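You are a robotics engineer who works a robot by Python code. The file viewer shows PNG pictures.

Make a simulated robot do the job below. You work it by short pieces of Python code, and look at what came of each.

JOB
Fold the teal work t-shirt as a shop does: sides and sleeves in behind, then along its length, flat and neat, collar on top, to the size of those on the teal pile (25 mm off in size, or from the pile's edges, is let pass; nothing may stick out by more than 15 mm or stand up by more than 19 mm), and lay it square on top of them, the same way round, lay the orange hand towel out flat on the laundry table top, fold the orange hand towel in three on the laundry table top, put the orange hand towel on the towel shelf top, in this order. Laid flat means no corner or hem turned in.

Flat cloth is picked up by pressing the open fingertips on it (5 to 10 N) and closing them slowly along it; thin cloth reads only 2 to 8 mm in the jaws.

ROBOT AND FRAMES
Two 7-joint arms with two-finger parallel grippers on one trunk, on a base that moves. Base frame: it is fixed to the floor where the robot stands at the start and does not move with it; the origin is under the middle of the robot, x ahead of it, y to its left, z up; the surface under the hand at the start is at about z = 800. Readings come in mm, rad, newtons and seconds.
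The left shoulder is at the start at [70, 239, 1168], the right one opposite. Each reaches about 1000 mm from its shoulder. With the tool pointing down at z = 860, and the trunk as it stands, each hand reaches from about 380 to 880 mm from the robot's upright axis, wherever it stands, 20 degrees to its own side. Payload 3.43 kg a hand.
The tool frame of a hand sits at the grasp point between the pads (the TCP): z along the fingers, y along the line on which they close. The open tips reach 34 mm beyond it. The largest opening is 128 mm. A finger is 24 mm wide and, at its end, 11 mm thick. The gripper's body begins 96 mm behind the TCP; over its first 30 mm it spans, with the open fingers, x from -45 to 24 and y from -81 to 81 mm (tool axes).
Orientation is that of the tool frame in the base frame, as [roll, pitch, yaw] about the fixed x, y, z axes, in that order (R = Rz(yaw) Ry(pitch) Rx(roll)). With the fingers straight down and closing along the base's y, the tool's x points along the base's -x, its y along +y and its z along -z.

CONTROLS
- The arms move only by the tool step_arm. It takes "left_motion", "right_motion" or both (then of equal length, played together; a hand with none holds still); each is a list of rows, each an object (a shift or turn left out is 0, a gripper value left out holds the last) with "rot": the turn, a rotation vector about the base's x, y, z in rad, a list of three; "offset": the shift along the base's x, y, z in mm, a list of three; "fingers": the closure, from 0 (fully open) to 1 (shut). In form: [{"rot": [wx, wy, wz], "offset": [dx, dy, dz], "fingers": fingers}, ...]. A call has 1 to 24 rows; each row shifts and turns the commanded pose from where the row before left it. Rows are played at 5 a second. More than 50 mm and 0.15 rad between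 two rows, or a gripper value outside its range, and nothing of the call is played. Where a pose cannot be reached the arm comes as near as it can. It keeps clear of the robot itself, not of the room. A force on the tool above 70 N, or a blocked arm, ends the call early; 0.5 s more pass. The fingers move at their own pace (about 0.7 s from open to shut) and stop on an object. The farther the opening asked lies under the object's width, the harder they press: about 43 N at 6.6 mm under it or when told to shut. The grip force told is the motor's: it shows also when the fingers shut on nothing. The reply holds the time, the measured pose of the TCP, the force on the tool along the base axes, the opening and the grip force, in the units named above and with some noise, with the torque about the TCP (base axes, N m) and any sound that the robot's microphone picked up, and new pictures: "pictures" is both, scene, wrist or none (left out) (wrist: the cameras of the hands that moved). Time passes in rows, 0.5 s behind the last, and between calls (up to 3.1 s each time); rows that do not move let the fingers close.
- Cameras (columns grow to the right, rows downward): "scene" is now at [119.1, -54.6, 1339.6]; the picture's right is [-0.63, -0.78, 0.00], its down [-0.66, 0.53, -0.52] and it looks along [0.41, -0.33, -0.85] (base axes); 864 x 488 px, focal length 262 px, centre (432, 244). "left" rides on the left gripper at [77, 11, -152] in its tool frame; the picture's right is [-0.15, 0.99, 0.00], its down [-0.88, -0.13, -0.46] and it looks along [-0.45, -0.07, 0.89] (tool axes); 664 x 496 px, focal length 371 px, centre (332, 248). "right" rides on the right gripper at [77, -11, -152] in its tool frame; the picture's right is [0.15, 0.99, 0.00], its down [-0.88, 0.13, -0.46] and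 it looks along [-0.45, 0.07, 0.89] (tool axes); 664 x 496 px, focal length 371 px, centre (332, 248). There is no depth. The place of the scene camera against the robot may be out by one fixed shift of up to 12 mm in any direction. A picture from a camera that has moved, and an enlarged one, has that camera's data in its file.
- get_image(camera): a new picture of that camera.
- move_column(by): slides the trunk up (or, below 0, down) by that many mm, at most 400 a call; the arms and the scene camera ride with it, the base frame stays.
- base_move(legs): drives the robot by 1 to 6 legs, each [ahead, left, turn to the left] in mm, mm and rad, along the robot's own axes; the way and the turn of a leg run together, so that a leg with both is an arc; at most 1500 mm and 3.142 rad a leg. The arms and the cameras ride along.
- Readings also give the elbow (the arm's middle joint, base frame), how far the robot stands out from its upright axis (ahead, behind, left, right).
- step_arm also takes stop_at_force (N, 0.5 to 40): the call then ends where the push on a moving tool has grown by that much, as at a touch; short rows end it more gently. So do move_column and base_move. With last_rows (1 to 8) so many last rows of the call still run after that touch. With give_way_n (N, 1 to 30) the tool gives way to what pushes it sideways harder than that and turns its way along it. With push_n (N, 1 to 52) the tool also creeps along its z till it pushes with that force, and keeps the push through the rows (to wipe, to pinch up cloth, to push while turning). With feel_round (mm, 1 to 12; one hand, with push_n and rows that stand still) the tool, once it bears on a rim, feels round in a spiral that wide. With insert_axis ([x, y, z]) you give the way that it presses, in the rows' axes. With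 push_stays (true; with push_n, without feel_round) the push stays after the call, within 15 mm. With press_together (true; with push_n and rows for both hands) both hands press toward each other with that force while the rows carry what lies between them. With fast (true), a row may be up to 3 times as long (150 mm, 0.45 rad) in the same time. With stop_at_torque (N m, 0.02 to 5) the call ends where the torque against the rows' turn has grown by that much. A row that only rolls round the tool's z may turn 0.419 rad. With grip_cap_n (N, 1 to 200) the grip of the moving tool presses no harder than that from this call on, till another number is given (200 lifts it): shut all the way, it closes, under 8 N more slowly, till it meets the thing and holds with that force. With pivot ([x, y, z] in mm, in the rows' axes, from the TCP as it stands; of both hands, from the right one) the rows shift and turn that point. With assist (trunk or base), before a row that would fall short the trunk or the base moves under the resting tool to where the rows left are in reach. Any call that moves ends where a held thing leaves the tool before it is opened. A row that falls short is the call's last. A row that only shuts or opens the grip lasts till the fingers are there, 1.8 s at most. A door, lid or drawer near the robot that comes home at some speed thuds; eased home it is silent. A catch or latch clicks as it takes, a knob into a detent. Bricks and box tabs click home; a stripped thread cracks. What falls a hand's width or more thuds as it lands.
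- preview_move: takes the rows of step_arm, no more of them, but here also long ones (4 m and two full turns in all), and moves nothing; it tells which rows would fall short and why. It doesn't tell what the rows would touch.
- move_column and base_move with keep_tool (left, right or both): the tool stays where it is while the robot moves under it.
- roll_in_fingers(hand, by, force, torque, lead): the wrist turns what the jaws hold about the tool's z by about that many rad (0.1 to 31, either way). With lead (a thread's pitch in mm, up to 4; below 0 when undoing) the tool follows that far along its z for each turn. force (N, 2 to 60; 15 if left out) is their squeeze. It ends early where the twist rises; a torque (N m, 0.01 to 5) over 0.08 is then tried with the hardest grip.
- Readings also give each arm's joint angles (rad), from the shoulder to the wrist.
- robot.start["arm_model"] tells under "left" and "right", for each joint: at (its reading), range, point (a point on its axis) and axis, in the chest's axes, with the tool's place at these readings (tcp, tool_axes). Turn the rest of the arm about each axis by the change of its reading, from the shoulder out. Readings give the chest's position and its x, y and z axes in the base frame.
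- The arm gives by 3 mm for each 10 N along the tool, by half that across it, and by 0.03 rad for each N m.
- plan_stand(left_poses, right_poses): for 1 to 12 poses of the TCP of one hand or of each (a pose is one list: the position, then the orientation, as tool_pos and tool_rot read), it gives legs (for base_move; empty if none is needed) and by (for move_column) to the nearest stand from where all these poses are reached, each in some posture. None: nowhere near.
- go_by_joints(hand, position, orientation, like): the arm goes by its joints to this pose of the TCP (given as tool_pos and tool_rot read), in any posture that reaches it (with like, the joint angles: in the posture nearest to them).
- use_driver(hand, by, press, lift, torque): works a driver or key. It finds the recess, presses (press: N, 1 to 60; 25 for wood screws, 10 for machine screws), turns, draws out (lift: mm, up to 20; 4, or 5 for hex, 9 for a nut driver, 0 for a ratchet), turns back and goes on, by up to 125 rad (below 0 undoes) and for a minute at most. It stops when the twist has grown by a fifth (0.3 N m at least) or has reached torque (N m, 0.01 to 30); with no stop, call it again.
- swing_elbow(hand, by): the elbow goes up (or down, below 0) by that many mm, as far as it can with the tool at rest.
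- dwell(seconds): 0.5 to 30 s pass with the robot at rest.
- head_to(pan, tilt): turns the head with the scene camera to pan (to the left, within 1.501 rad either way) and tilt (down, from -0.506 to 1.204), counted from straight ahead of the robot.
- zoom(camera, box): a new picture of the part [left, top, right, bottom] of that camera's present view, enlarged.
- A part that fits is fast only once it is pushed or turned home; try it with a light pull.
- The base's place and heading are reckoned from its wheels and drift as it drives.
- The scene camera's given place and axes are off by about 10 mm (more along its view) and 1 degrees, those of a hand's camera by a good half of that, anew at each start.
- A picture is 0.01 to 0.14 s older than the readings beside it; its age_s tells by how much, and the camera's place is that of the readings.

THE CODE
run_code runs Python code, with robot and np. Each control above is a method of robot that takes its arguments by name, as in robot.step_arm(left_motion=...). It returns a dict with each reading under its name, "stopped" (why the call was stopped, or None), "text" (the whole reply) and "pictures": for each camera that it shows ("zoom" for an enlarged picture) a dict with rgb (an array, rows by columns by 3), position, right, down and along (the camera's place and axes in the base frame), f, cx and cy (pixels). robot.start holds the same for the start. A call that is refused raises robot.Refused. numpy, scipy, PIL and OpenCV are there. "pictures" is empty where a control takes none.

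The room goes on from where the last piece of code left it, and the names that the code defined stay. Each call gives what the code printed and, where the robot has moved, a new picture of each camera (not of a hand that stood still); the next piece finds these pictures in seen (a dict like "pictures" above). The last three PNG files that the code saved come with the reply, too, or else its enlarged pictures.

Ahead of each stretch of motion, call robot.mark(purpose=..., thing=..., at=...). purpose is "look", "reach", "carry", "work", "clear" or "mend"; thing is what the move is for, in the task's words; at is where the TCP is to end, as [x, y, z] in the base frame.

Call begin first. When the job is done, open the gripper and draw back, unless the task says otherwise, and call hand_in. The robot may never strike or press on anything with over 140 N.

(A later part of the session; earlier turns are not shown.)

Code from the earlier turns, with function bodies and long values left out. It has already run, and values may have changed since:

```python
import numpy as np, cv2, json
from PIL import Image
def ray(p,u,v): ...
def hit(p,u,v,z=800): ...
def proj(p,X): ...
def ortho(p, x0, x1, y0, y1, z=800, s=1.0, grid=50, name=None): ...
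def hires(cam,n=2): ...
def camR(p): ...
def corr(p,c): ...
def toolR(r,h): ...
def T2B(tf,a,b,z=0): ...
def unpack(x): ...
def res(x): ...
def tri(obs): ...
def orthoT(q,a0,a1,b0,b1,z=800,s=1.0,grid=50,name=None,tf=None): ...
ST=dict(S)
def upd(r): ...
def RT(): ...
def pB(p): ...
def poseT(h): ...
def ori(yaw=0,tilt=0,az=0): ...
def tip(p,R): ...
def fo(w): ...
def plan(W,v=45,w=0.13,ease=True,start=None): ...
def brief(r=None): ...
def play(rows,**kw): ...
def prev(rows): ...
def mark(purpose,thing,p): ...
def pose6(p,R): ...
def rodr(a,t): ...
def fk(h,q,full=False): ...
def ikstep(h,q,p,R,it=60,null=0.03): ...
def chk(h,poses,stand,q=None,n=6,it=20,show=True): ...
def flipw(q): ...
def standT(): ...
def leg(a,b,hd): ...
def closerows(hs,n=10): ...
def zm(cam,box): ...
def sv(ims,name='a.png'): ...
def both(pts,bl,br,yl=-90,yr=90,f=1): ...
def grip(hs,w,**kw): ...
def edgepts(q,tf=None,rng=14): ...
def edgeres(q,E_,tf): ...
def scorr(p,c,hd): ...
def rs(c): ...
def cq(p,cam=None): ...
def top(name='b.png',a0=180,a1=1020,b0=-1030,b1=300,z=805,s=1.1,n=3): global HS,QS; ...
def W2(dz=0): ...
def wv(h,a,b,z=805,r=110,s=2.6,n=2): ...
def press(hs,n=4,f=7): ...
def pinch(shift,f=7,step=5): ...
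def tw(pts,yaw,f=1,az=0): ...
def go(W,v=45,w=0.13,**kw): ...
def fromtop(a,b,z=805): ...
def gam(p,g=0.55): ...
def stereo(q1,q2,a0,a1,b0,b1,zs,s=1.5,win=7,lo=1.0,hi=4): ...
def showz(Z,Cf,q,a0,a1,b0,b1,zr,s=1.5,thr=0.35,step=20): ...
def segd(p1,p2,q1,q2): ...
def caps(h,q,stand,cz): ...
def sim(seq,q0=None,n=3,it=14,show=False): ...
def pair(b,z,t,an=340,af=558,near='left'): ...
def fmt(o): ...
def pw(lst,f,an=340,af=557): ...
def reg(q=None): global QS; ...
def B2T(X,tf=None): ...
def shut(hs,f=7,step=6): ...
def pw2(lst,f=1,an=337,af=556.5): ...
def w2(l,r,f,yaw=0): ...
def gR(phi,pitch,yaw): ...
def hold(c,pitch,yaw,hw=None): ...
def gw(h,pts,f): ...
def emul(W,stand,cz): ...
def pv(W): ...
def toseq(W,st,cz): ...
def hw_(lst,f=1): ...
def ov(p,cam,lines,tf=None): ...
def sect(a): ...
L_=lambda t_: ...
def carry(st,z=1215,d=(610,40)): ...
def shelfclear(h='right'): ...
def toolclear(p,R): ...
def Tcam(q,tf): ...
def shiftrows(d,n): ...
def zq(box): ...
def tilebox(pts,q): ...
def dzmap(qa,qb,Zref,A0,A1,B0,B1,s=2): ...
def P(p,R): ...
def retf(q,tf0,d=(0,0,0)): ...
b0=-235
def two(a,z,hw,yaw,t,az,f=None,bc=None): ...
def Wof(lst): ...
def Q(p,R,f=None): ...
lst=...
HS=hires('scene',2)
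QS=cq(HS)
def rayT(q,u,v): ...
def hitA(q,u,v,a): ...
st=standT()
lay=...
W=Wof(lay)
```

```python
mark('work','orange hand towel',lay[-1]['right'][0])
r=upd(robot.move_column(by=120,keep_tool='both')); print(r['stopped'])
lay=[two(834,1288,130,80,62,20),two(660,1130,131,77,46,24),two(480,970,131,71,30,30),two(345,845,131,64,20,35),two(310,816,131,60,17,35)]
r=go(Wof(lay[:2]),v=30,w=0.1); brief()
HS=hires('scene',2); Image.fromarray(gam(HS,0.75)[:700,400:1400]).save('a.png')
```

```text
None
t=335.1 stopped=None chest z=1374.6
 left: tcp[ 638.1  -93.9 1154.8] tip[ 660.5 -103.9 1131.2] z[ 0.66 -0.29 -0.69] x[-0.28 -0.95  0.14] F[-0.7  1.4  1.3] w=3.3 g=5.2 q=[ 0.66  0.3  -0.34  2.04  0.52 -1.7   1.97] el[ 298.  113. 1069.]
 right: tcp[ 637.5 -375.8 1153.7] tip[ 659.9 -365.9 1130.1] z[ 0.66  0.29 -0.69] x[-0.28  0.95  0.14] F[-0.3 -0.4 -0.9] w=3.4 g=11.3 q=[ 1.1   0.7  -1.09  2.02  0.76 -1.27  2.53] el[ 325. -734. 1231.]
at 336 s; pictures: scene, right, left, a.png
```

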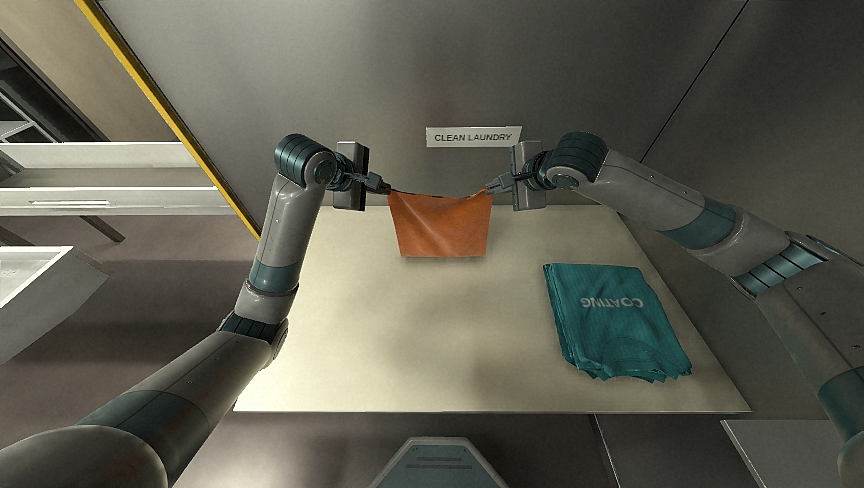

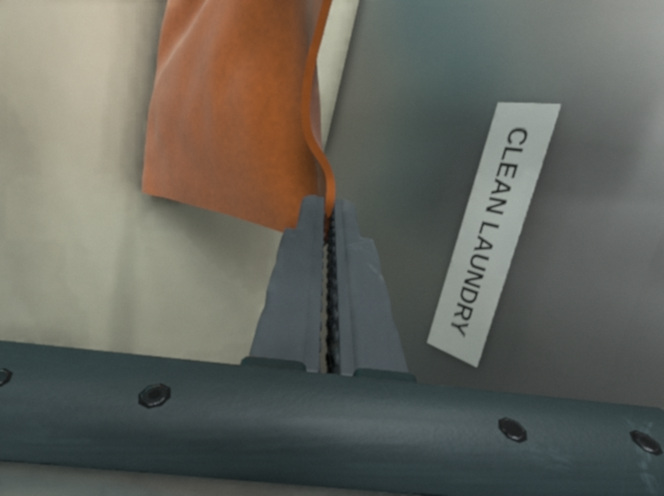

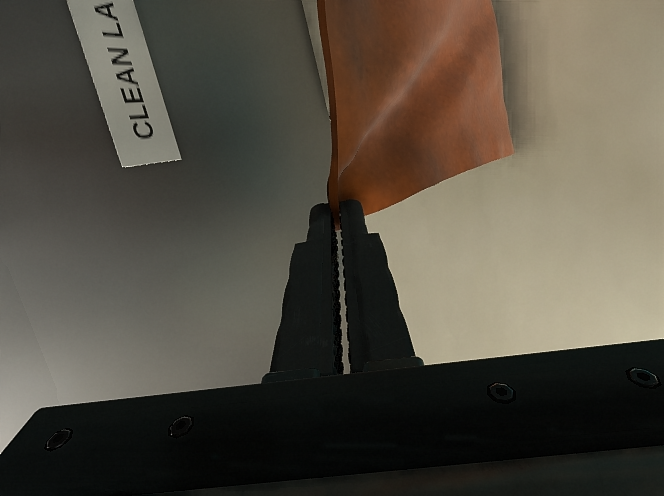

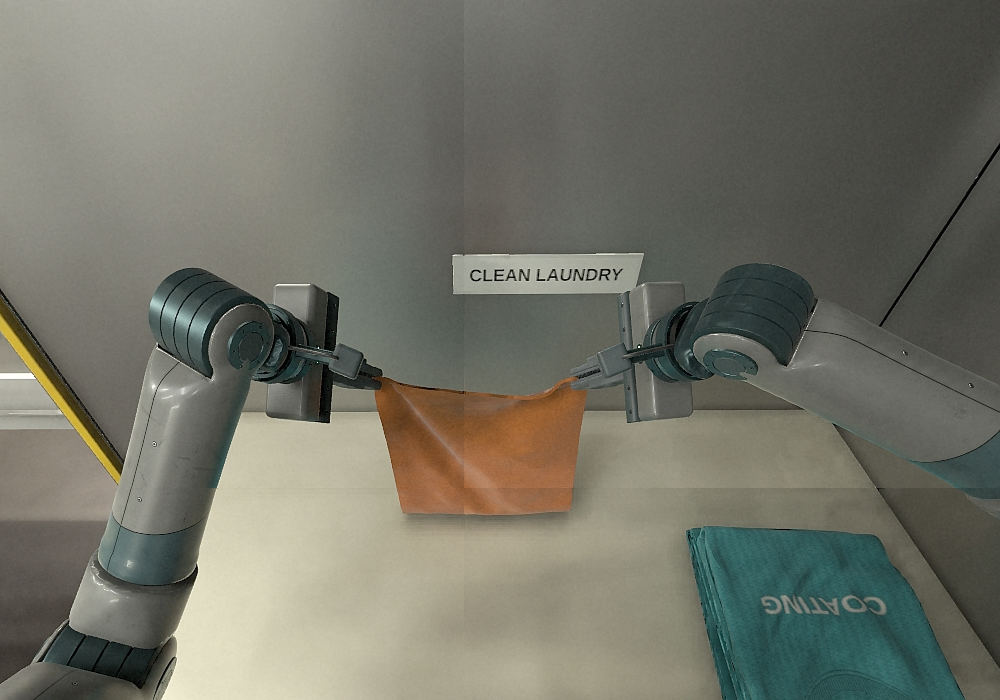

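```python
lay=[two(480,970,132,71,30,30),two(345,845,133,64,20,35),two(310,816,133,60,17,35)]
r=go(Wof(lay),v=30,w=0.1); brief()
im=top('b.png',230,880,-480,20,z=803,s=1.7,n=3)
```

```text
t=340.0 stopped=None chest z=1375.9
 left: tcp[301.1 -96.1 848.9] tip[ 309.1 -101.7  816.3] z[ 0.23 -0.17 -0.96] x[-0.5  -0.86  0.03] F[0.5 0.2 0.3] w=3.3 g=5.3 q=[-0.06  0.48 -0.65  2.3   0.29 -1.64  1.9 ] el[ 24. 185. 987.]
 right: tcp[ 302.  -373.9  849.3] tip[ 310.2 -368.2  816.8] z[ 0.24  0.17 -0.96] x[-0.5   0.86  0.02] F[ 1.5  0.3 -1.2] w=3.4 g=10.5 q=[ 0.6   0.75 -1.5   2.29  0.41 -1.39  2.56] el[ 200. -748. 1100.]
at 340 s; pictures: scene, right, left, b.png
```

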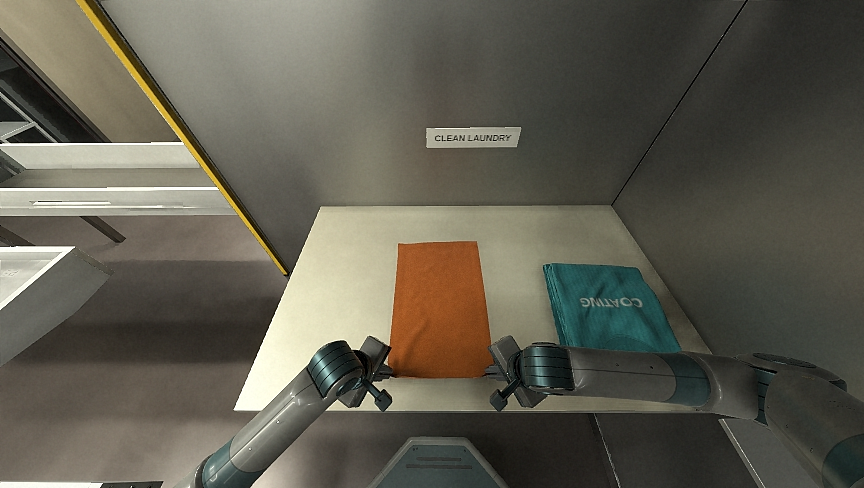

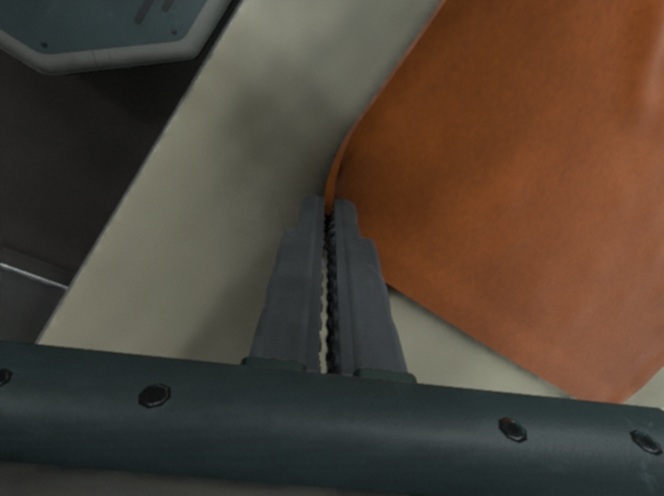

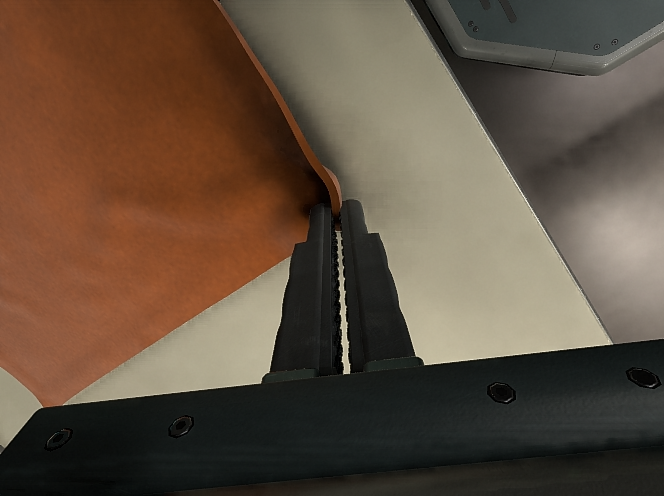

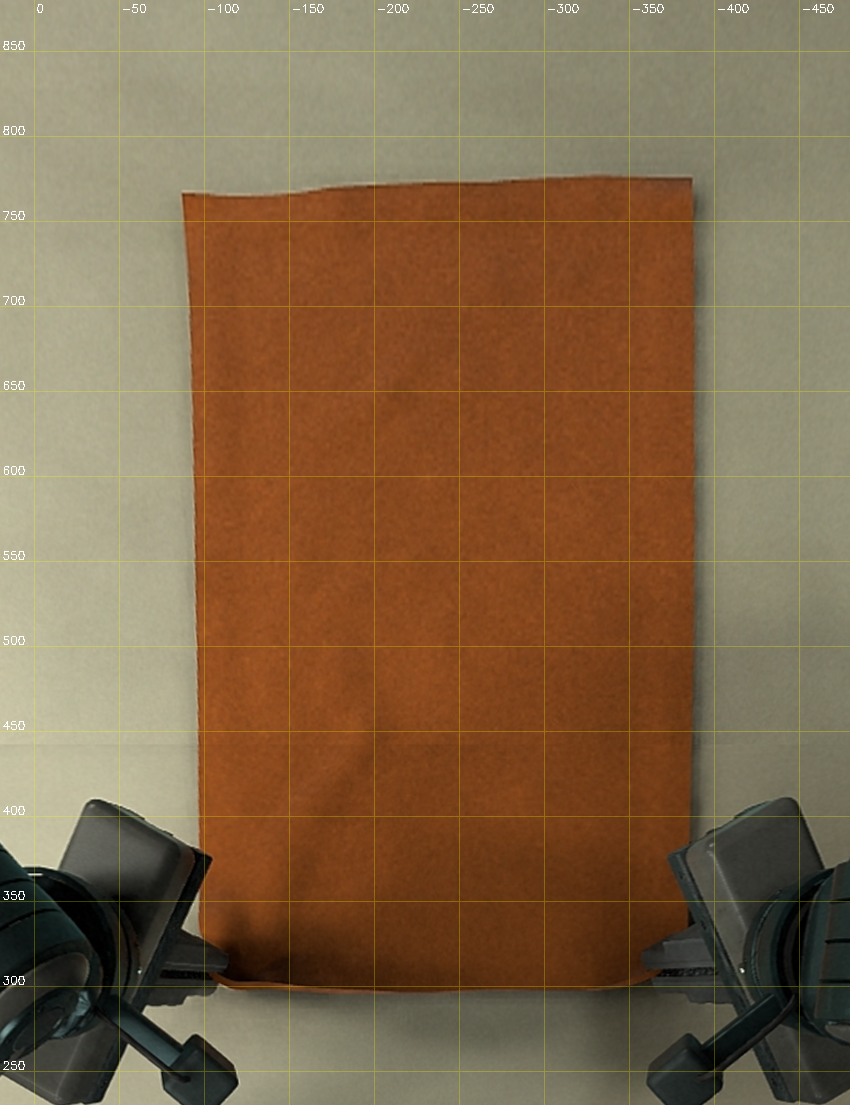

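```python
shelfclear()
z=zm('scene',[388,228,488,258]); z2=zm('scene',[388,232,418,256]); z3=zm('scene',[458,230,488,254])
a_=Image.fromarray(gam(z,0.7)).resize((1500,450),Image.LANCZOS); b_=Image.fromarray(gam(z2,0.7)).resize((750,600),Image.LANCZOS); c_=Image.fromarray(gam(z3,0.7)).resize((750,600),Image.LANCZOS)
Image.fromarray(np.vstack([np.array(a_),np.hstack([np.array(b_),np.array(c_)])])).save('a.png'); print(z['rgb'].shape,z2['rgb'].shape)
zl=zm('left',[0,320,140,440]); zr=zm('right',[530,320,664,440])
sv([gam(zl,0.7),gam(zr,0.7)],'b.png')
```

```text
clear of (shelf, wall): [(57, 183), (66, 193), (294, 534), (274, 529), (315, 564), (340, 585)]
(488, 864, 3) (488, 864, 3)
at 340 s; pictures: a.png, b.png
```

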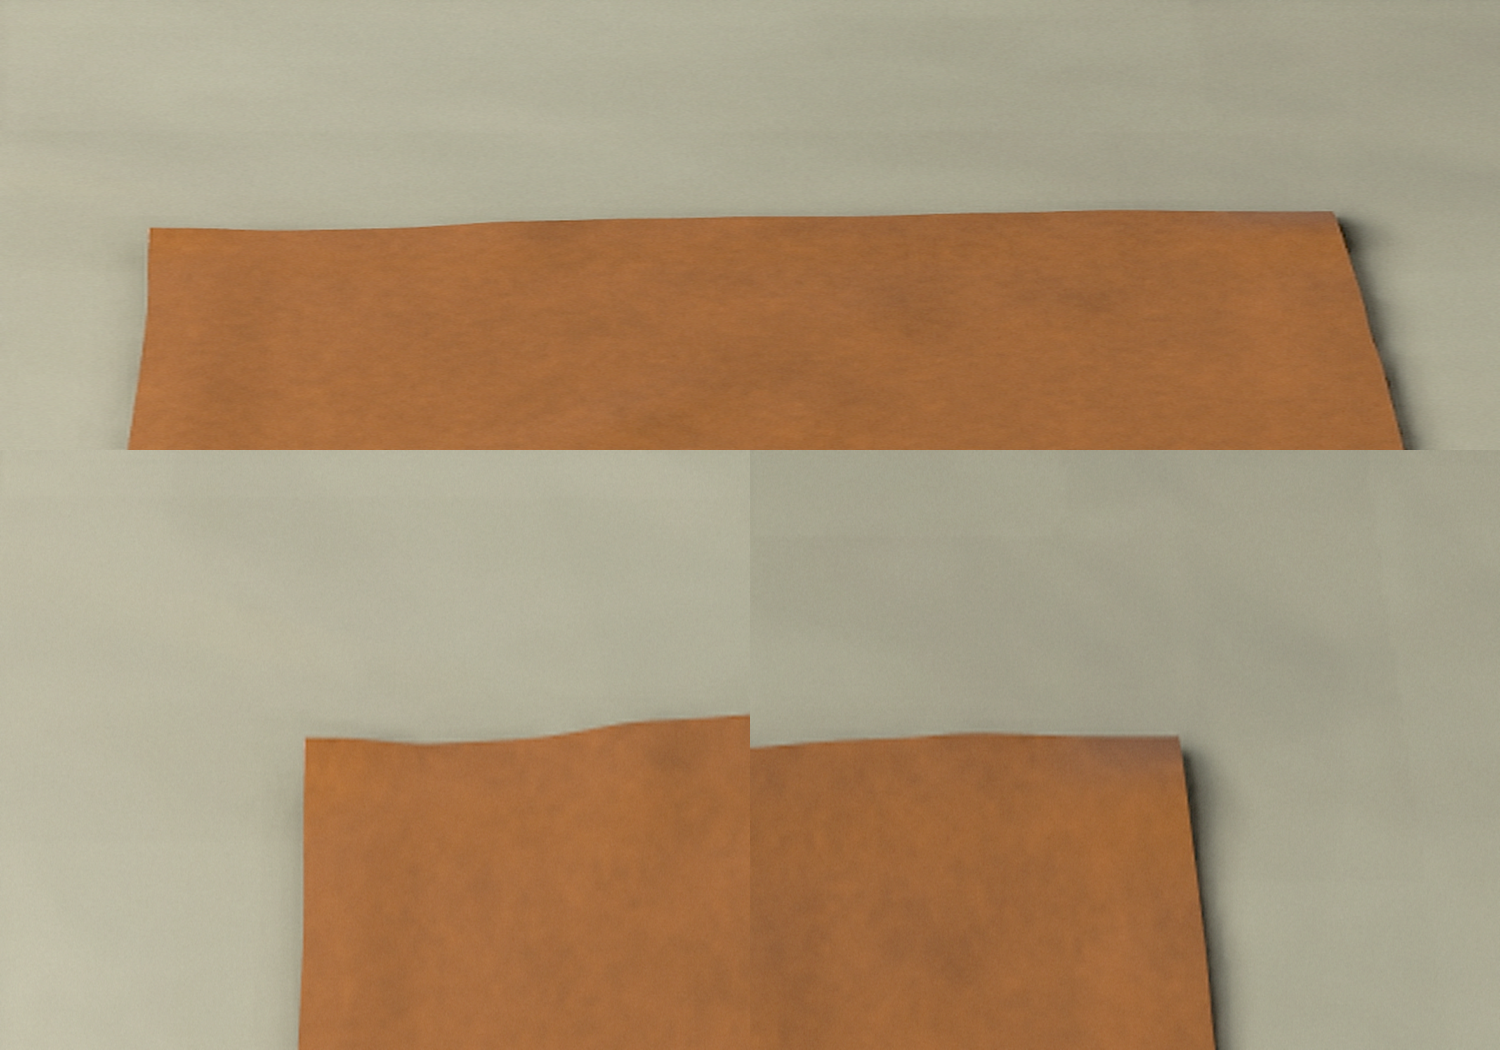

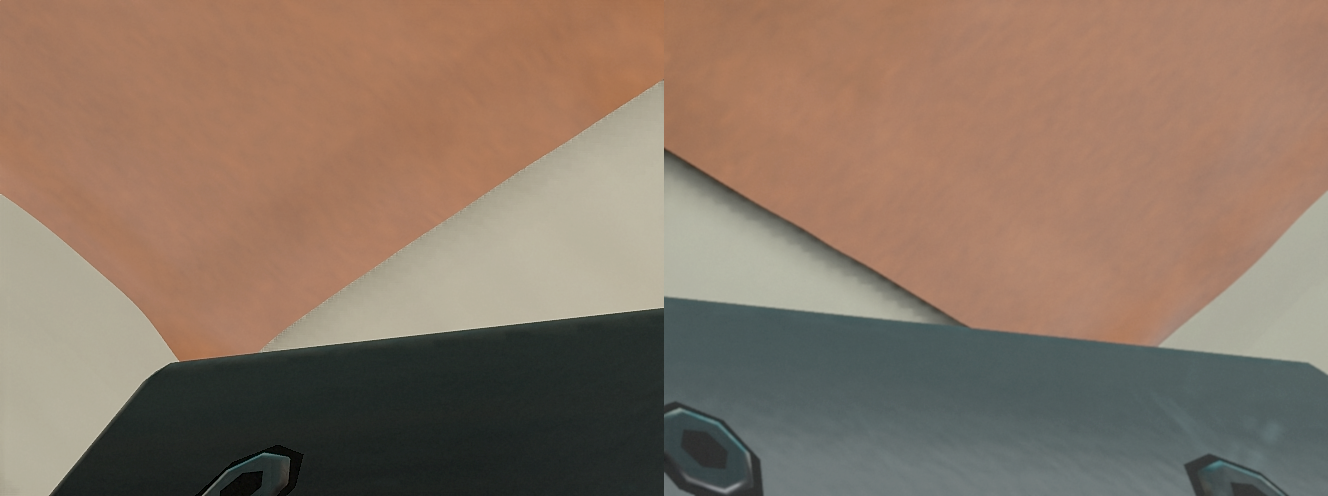

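```python
Lh=hires('left',3); Rh_=hires('right',3); Sz=zq([380,225,500,300])
ims=[orthoT(q,640,840,-430,-50,z=804,s=2.4,grid=20) for q in (Sz,cq(Lh),cq(Rh_))]
Image.fromarray(gam({'rgb':np.vstack(ims)},0.7)).save('a.png')
print(B2T(cq(Lh)['position']),B2T(cq(Rh_)['position']),B2T(Sz['position']))
```

```text
[ 218.551 -136.495  993.59 ] [ 220.839 -337.138  989.731] [ 111.003 -224.156 1548.293]
at 340 s; pictures: a.png
```

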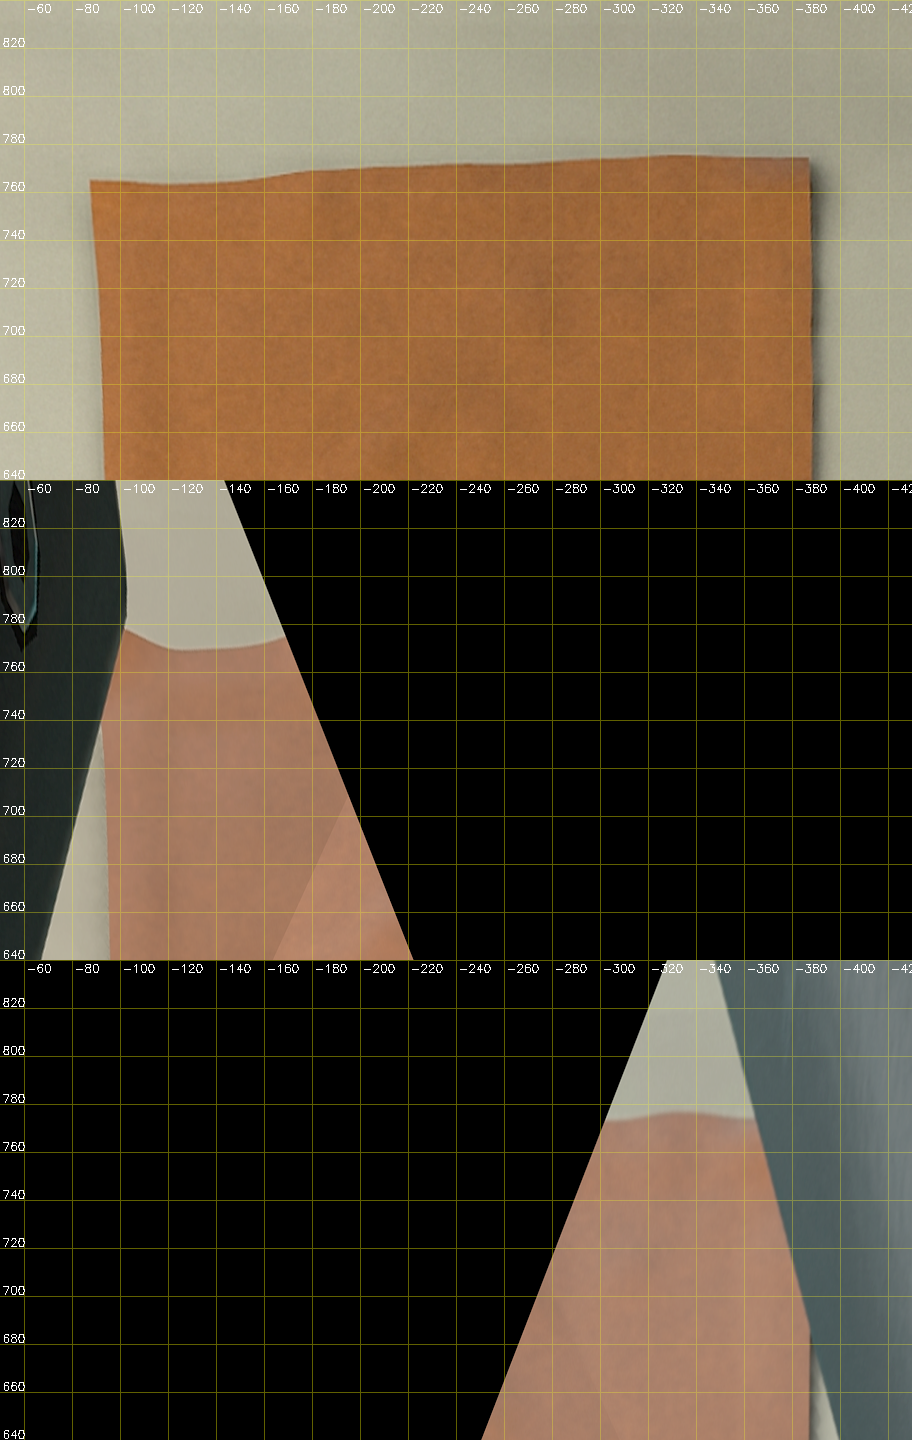

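```python
mark('clear','orange hand towel',two(330,900,165,45,8,35)['right'][0])
lst=[two(303,819,137,60,17,35,fo(18)),two(297,832,141,60,16,35,fo(30)),two(300,862,148,57,13,35,fo(38)),two(335,905,165,45,8,35,fo(38))]
print(fmt(sim(toseq(Wof(lst),standT(),ST['chest position'][2]))[0]))
r=go(Wof(lst[:1]),v=6); r=go(Wof(lst[1:]),v=20); brief(); shelfclear()
im=top('b.png',230,880,-480,20,z=804,s=1.7,n=3)
Li=hires('left',2); Ri=hires('right',2); sv([gam(Li,0.7)[:760,:1000],gam(Ri,0.7)[:760,328:]],'a.png')
```

```text
[(0, 0.2, 'l4', 145), (0, 0.16, 'l4', 149), (0, 0.11, 'l4', 156), (0, 0.14, 'l4', 192)]
t=344.2 stopped=None chest z=1375.4
 left: tcp[331.2 -67.3 939. ] tip[334.9 -70.1 905.3] z[ 0.11 -0.08 -0.99] x[-0.71 -0.71 -0.02] F[0.2 0.5 0.3] w=37.3 g=0.1 q=[ 0.32  0.6  -0.76  2.39  0.68 -1.94  1.91] el[ 158.  224. 1035.]
 right: tcp[ 331.  -403.5  939.2] tip[ 334.8 -400.6  905.5] z[ 0.11  0.08 -0.99] x[-0.7   0.71 -0.02] F[ 1.1  0.5 -1.7] w=37.4 g=0.0 q=[ 0.87  0.78 -1.46  2.38  0.83 -1.56  2.31] el[ 260. -759. 1167.]
clear of (shelf, wall): [(137, 172), (147, 182), (308, 524), (263, 498), (332, 548), (334, 563)]
at 344 s; pictures: scene, right, left, b.png, a.png
```

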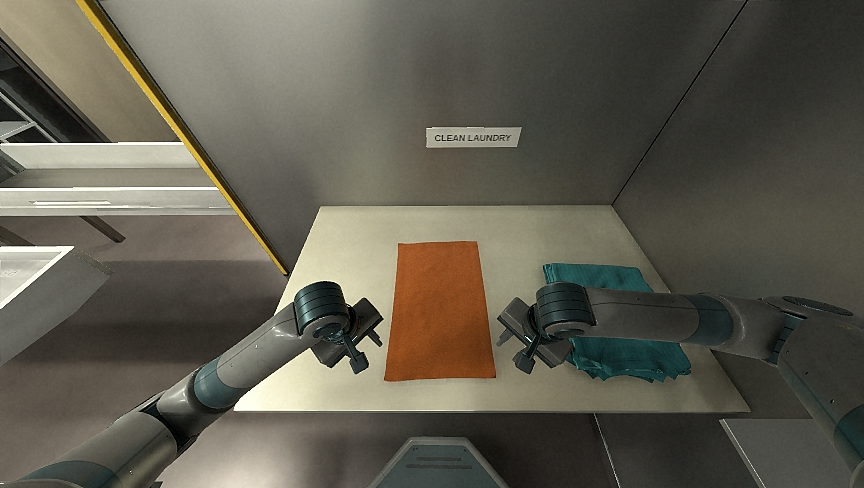

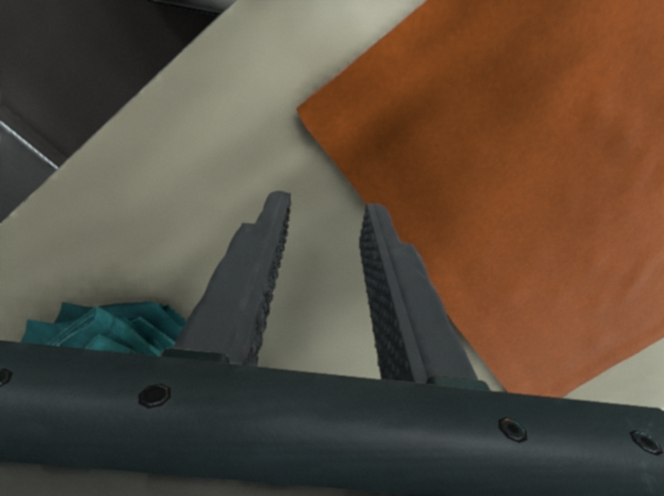

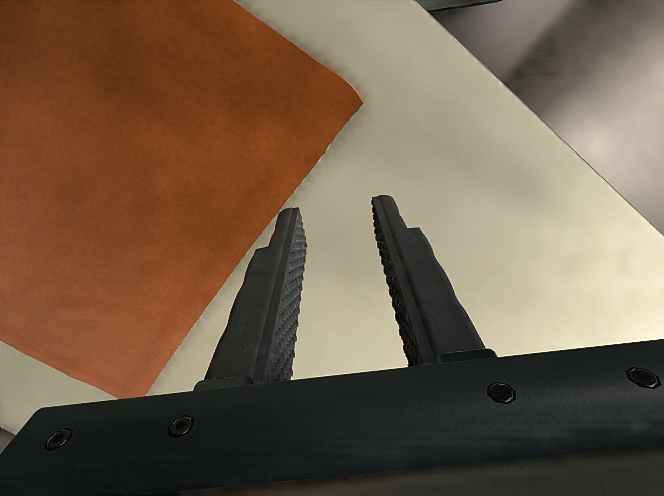

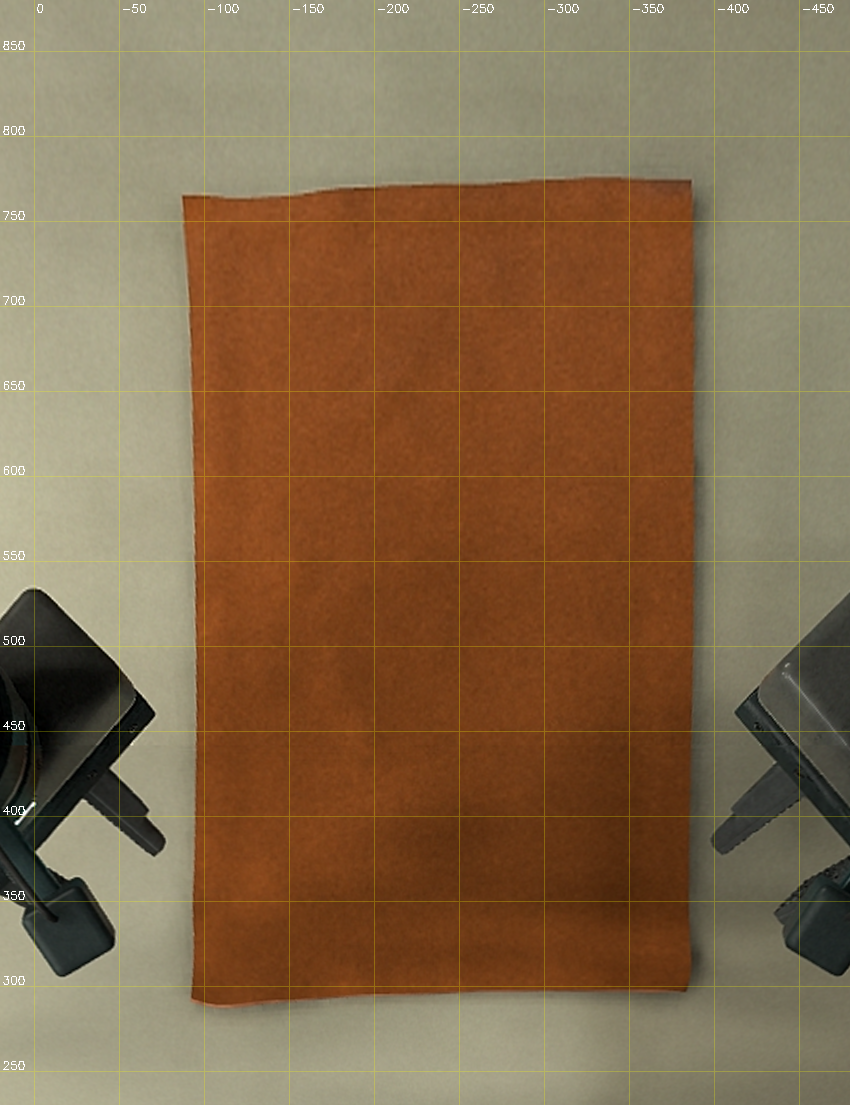

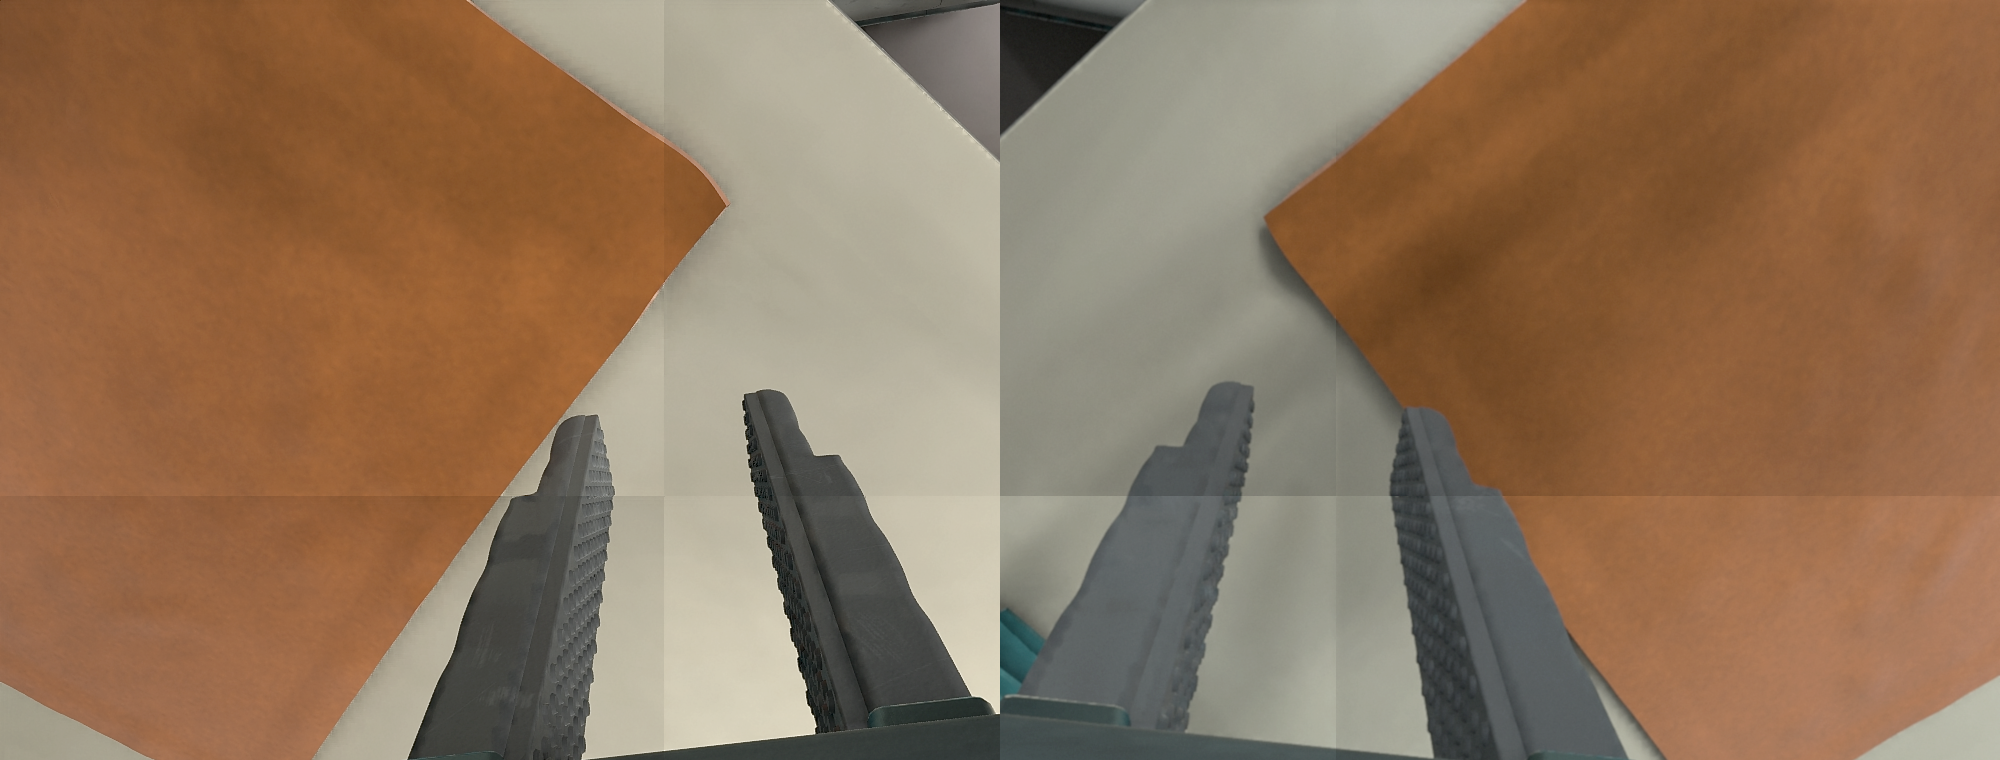

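```python
st=standT(); cz=ST['chest position'][2]
def QQ(pl,pr,yaw,t,az,f=None):
    return {'left':Q(pl,ori(yaw,t,-az),f),'right':Q(pr,ori(-yaw,t,az),f)}
s2=np.sqrt(0.5)
cL=np.array([764,-88.]); cR=np.array([774,-387.])
def farpin(c,sg,t=28,ins=12):
    p=c+ins*np.array([-s2,-sg*s2])+(12*np.cos(np.radians(t))-1.5)*np.array([s2,-sg*s2]); return np.r_[p,803+10*np.sin(np.radians(t))]
pL=farpin(cL,1); pR=farpin(cR,-1); print(pL,pR)
app=[QQ((540,-80,925),(545,-392,925),0,14,35,fo(38)),QQ(pL+[-25,14,55],pR+[-25,-14,55],-43,27,45,fo(38)),QQ(pL,pR,-45,28,45,fo(38))]
fold=[QQ((742,-110,840),(751,-365,840),-52,28,50),QQ((700,-110,892),(709,-365,892),-68,30,60),QQ((620,-110,915),(628,-365,915),-88,33,72),QQ((535,-110,882),(543,-365,882),-108,36,80),QQ((488,-111,820),(496,-365,820),-120,36,82)]
o,q=sim(toseq(Wof(app+fold),st,cz),show=True); print(pv(Wof(app+fold[:1])))
```

```text
[ 761.946 -102.917  807.695] [ 771.946 -372.083  807.695]
[ -57.18 -236.36   -0.01] 1375.4 (0, np.float64(0.63), 'l4', 172) elbows [ 320.  251. 1198.] [ 328. -722. 1228.] [ 1.   0.7 -1.3  1.9  1.  -1.4  1.2] [ 1.1  0.7 -1.5  1.8  1.1 -1.3  1.2]
[ -57.18 -236.36   -0.01] 1375.4 (0, np.float64(0.81), 'r2', 227) elbows [ 363.  161. 1177.] [ 367. -619. 1185.] [ 1.   0.5 -1.3  1.1  1.2 -0.9 -0.2] [ 1.1  0.4 -1.3  1.   1.3 -0.9 -0.3]
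[ -57.18 -236.36   -0.01] 1375.4 (0, np.float64(0.58), 'r4', 204) elbows [ 369.   96. 1149.] [ 374. -543. 1159.] [ 1.   0.3 -1.1  0.8  1.2 -0.9 -0.5] [ 1.   0.2 -1.1  0.6  1.3 -0.9 -0.6]
[ -57.18 -236.36   -0.01] 1375.4 (0, np.float64(0.71), 'r2', 206) elbows [ 361.  126. 1150.] [ 363. -582. 1156.] [ 1.   0.4 -1.1  1.   1.2 -1.  -0.5] [ 1.   0.3 -1.1  0.9  1.2 -1.  -0.5]
[ -57.18 -236.36   -0.01] 1375.4 (0, np.float64(0.85), 'r2', 227) elbows [ 344.  180. 1161.] [ 345. -639. 1164.] [ 0.9  0.5 -1.1  1.2  1.3 -1.  -0.6] [ 1.   0.5 -1.1  1.1  1.3 -1.1 -0.7]
[ -57.18 -236.36   -0.01] 1375.4 (0, np.float64(0.93), 'r6', 228) elbows [ 308.  237. 1162.] [ 307. -699. 1162.] [ 0.9  0.6 -1.1  1.5  1.4 -1.1 -0.9] [ 0.9  0.6 -1.1  1.4  1.4 -1.1 -0.9]
[ -57.18 -236.36   -0.01] 1375.4 (0, np.float64(0.84), 'l4', 230) elbows [ 259.  272. 1143.] [ 257. -736. 1141.] [ 0.8  0.7 -1.1  1.7  1.4 -1.  -1.2] [ 0.8  0.7 -1.1  1.6  1.4 -1.  -1.2]
[ -57.18 -236.36   -0.01] 1375.4 (0, np.float64(0.84), 'l4', 229) elbows [ 227.  273. 1115.] [ 225. -738. 1114.] [ 0.6  0.8 -1.1  1.7  1.3 -0.9 -1.4] [ 0.6  0.7 -1.1  1.6  1.4 -0.9 -1.5]
every row is in reach
at 344 s; pictures: scene
```

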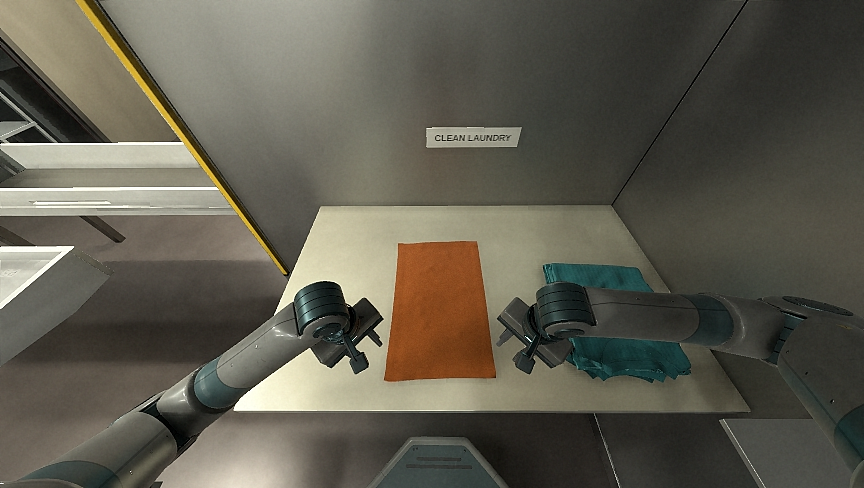

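```python
mark('reach','orange hand towel',app[-1]['right'][0])
r=go(Wof(app[:2]),v=42,w=0.14); brief(); shelfclear()
Lj=hires('left',2); Rj=hires('right',2)
i1=orthoT(cq(Lj),690,820,-180,-50,z=804,s=5,grid=10); i2=orthoT(cq(Rj),690,820,-425,-295,z=804,s=5,grid=10)
sv([gam({'rgb':i1},0.7),gam({'rgb':i2},0.7)],'a.png')
sv([gam(Lj,0.7)[:760,:1000],gam(Rj,0.7)[:760,328:]],'b.png')
```

```text
t=347.6 stopped=None chest z=1376.0
 left: tcp[726.2 -78.1 892.4] tip[737.2 -89.2 862.2] z[ 0.32 -0.33 -0.89] x[-0.66  0.6  -0.46] F[-1.   1.1  1. ] w=37.3 g=0.0 q=[ 0.93  0.44 -1.06  1.13  1.09 -1.02 -0.21] el[ 350.  157. 1151.]
 right: tcp[ 736.3 -397.1  891.9] tip[ 747.2 -386.1  861.6] z[ 0.32  0.32 -0.89] x[-0.65 -0.61 -0.46] F[ 0.2  0.6 -0.9] w=37.4 g=0.0 q=[ 1.14  0.44 -1.49  1.04  1.38 -0.82 -0.19] el[ 376. -633. 1210.]
clear of (shelf, wall): [(251, 297), (263, 307), (509, 475), (557, 490), (477, 467), (586, 549)]
at 348 s; pictures: scene, right, left, a.png, b.png
```

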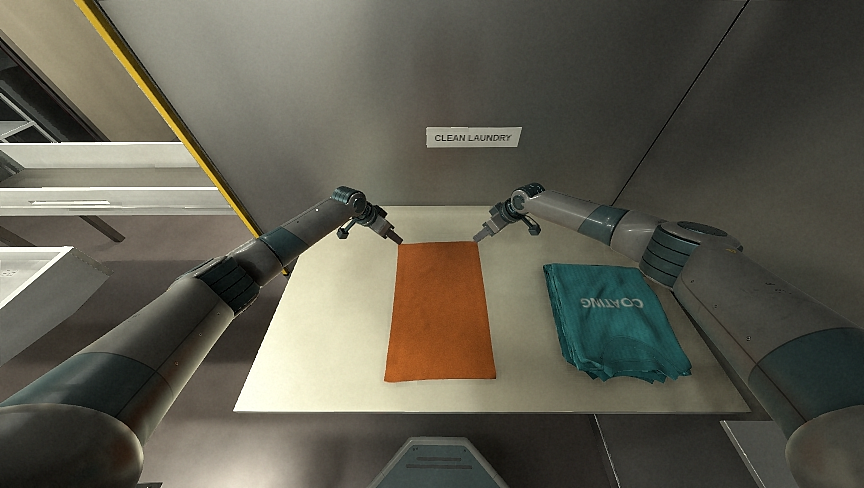

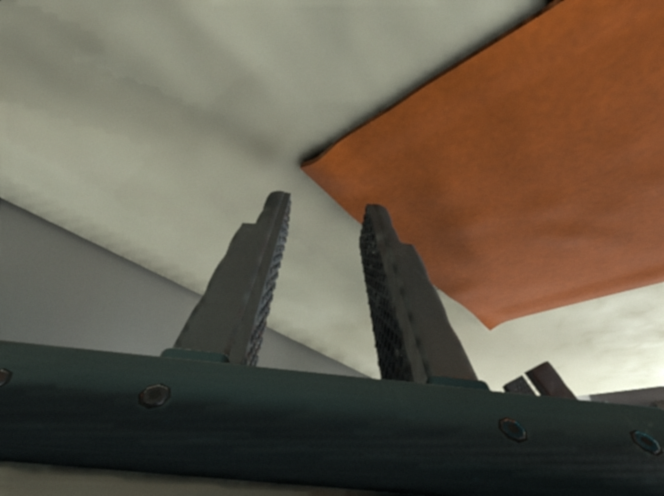

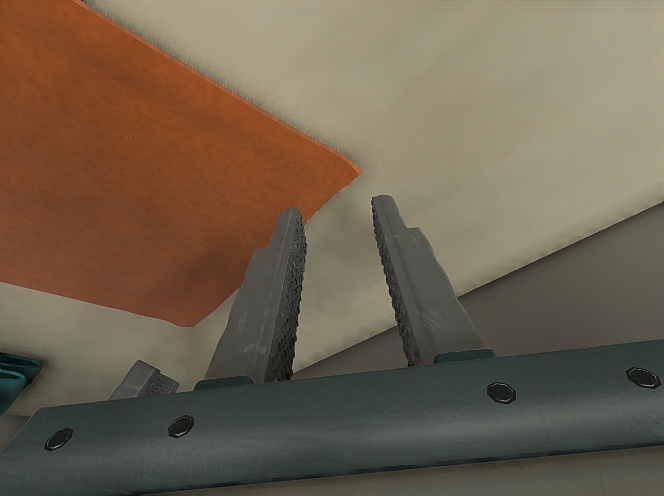

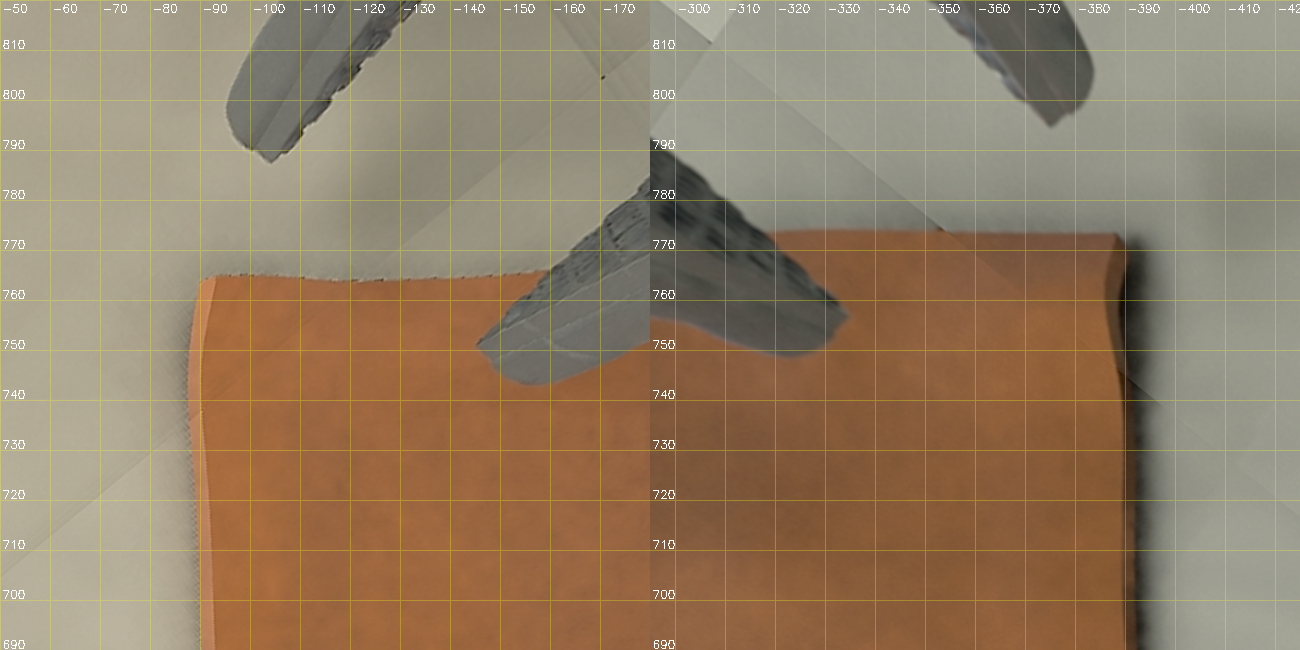

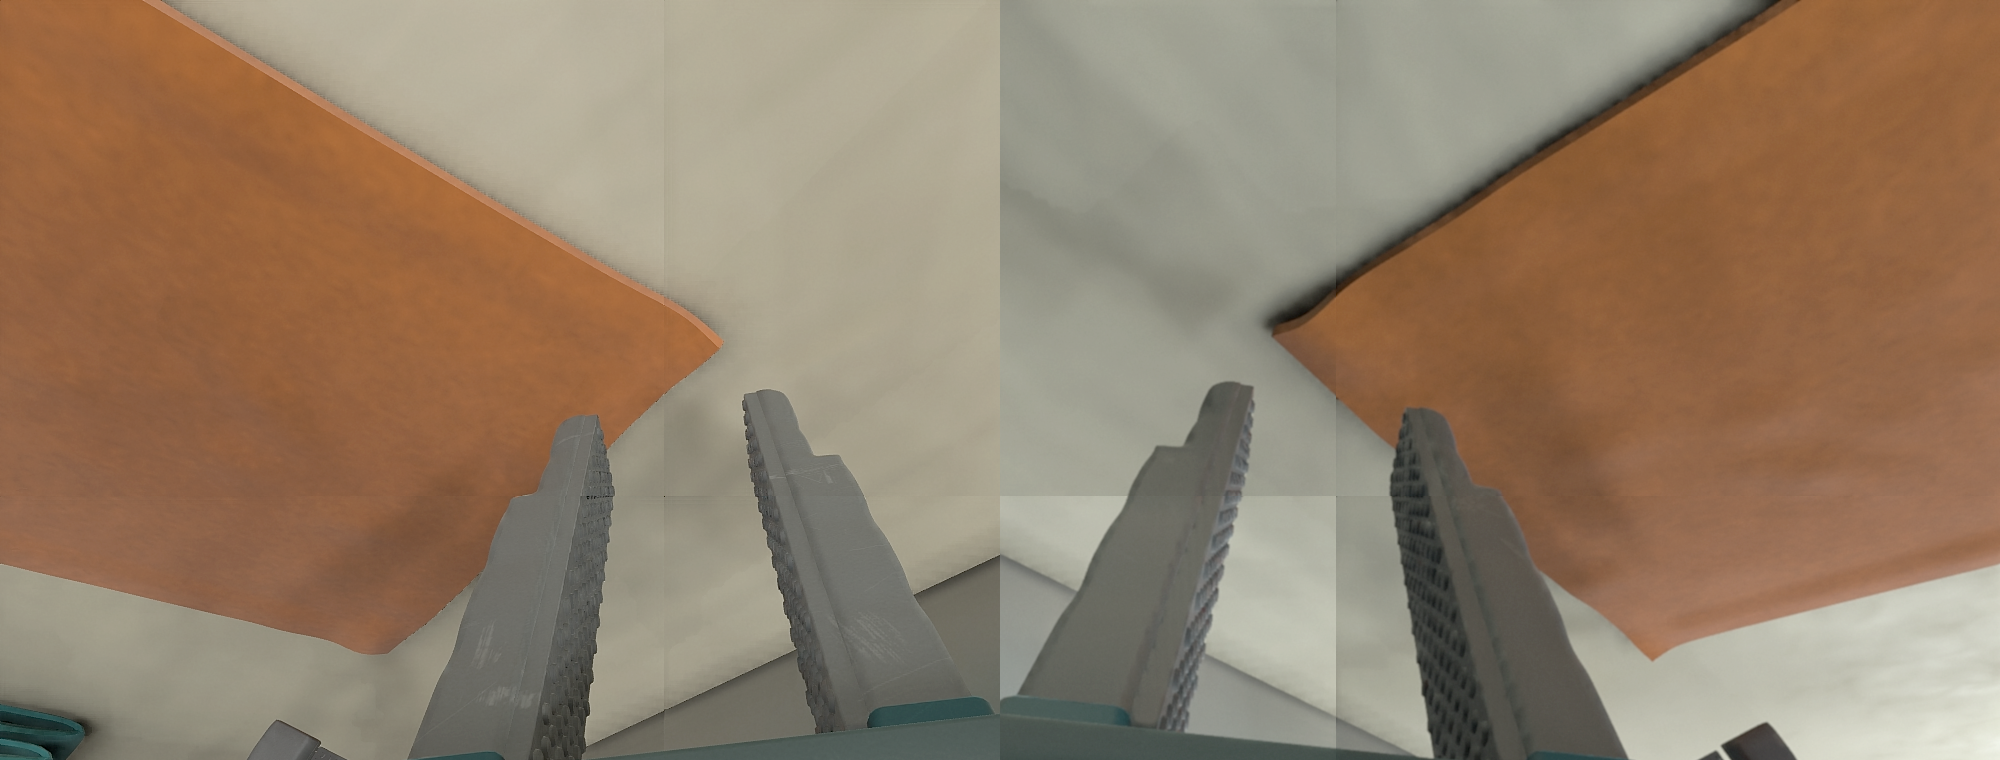

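```python
cL=np.array([763,-89.]); cR=np.array([773,-389.])
pL=farpin(cL,1); pR=farpin(cR,-1)
RfL=ori(-45,28,-45); RfR=ori(45,28,45)
r=go({'left':[Q(pL-RfL[:,2]*3,RfL,fo(38))],'right':[Q(pR-RfR[:,2]*3,RfR,fo(38))]},v=20)
r=press(['left','right'],n=4,f=7); brief()
La=hires('left',2); Ra=hires('right',2)
r=pinch({'left':np.array([-s2,-s2])*13,'right':np.array([-s2,s2])*13},f=7); brief()
Lb=hires('left',2); Rb=hires('right',2)
cr=lambda p:gam(p,0.7)[200:650,380:950]
Image.fromarray(np.vstack([np.hstack([cr(La),cr(Ra)]),np.hstack([cr(Lb),cr(Rb)])])).save('a.png')
im=top('b.png',230,880,-480,20,z=804,s=1.7,n=3)
```

```text
t=351.3 stopped=None chest z=1376.1
 left: tcp[748.4 -93.3 838.9] tip[ 759.6 -104.5  808.8] z[ 0.33 -0.33 -0.89] x[-0.62  0.63 -0.46] F[-0.4  2.6  4.2] w=37.2 g=0.0 q=[ 0.93  0.31 -1.06  0.84  1.13 -0.91 -0.42] el[ 362.  102. 1139.]
 right: tcp[ 761.7 -383.6  837.7] tip[ 773.  -372.2  807.7] z[ 0.33  0.34 -0.88] x[-0.63 -0.62 -0.47] F[-1.5 -1.5  7.3] w=37.4 g=0.0 q=[ 1.06  0.27 -1.41  0.69  1.48 -0.76 -0.49] el[ 383. -564. 1177.]
t=353.2 stopped=None chest z=1376.1
 left: tcp[ 741.9 -102.2  838.5] tip[ 753.2 -113.4  808.5] z[ 0.33 -0.33 -0.88] x[-0.62  0.63 -0.47] F[-0.2  2.5  6.8] w=2.9 g=12.3 q=[ 0.91  0.32 -1.06  0.89  1.1  -0.91 -0.37] el[ 358.  106. 1135.]
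 right: tcp[ 754.2 -374.1  837.8] tip[ 765.8 -362.9  807.9] z[ 0.34  0.33 -0.88] x[-0.63 -0.62 -0.47] F[ 2.4 -1.7  7.1] w=3.0 g=11.2 q=[ 1.06  0.29 -1.44  0.77  1.42 -0.74 -0.4 ] el[ 381. -572. 1176.]
at 353 s; pictures: scene, right, left, a.png, b.png
```

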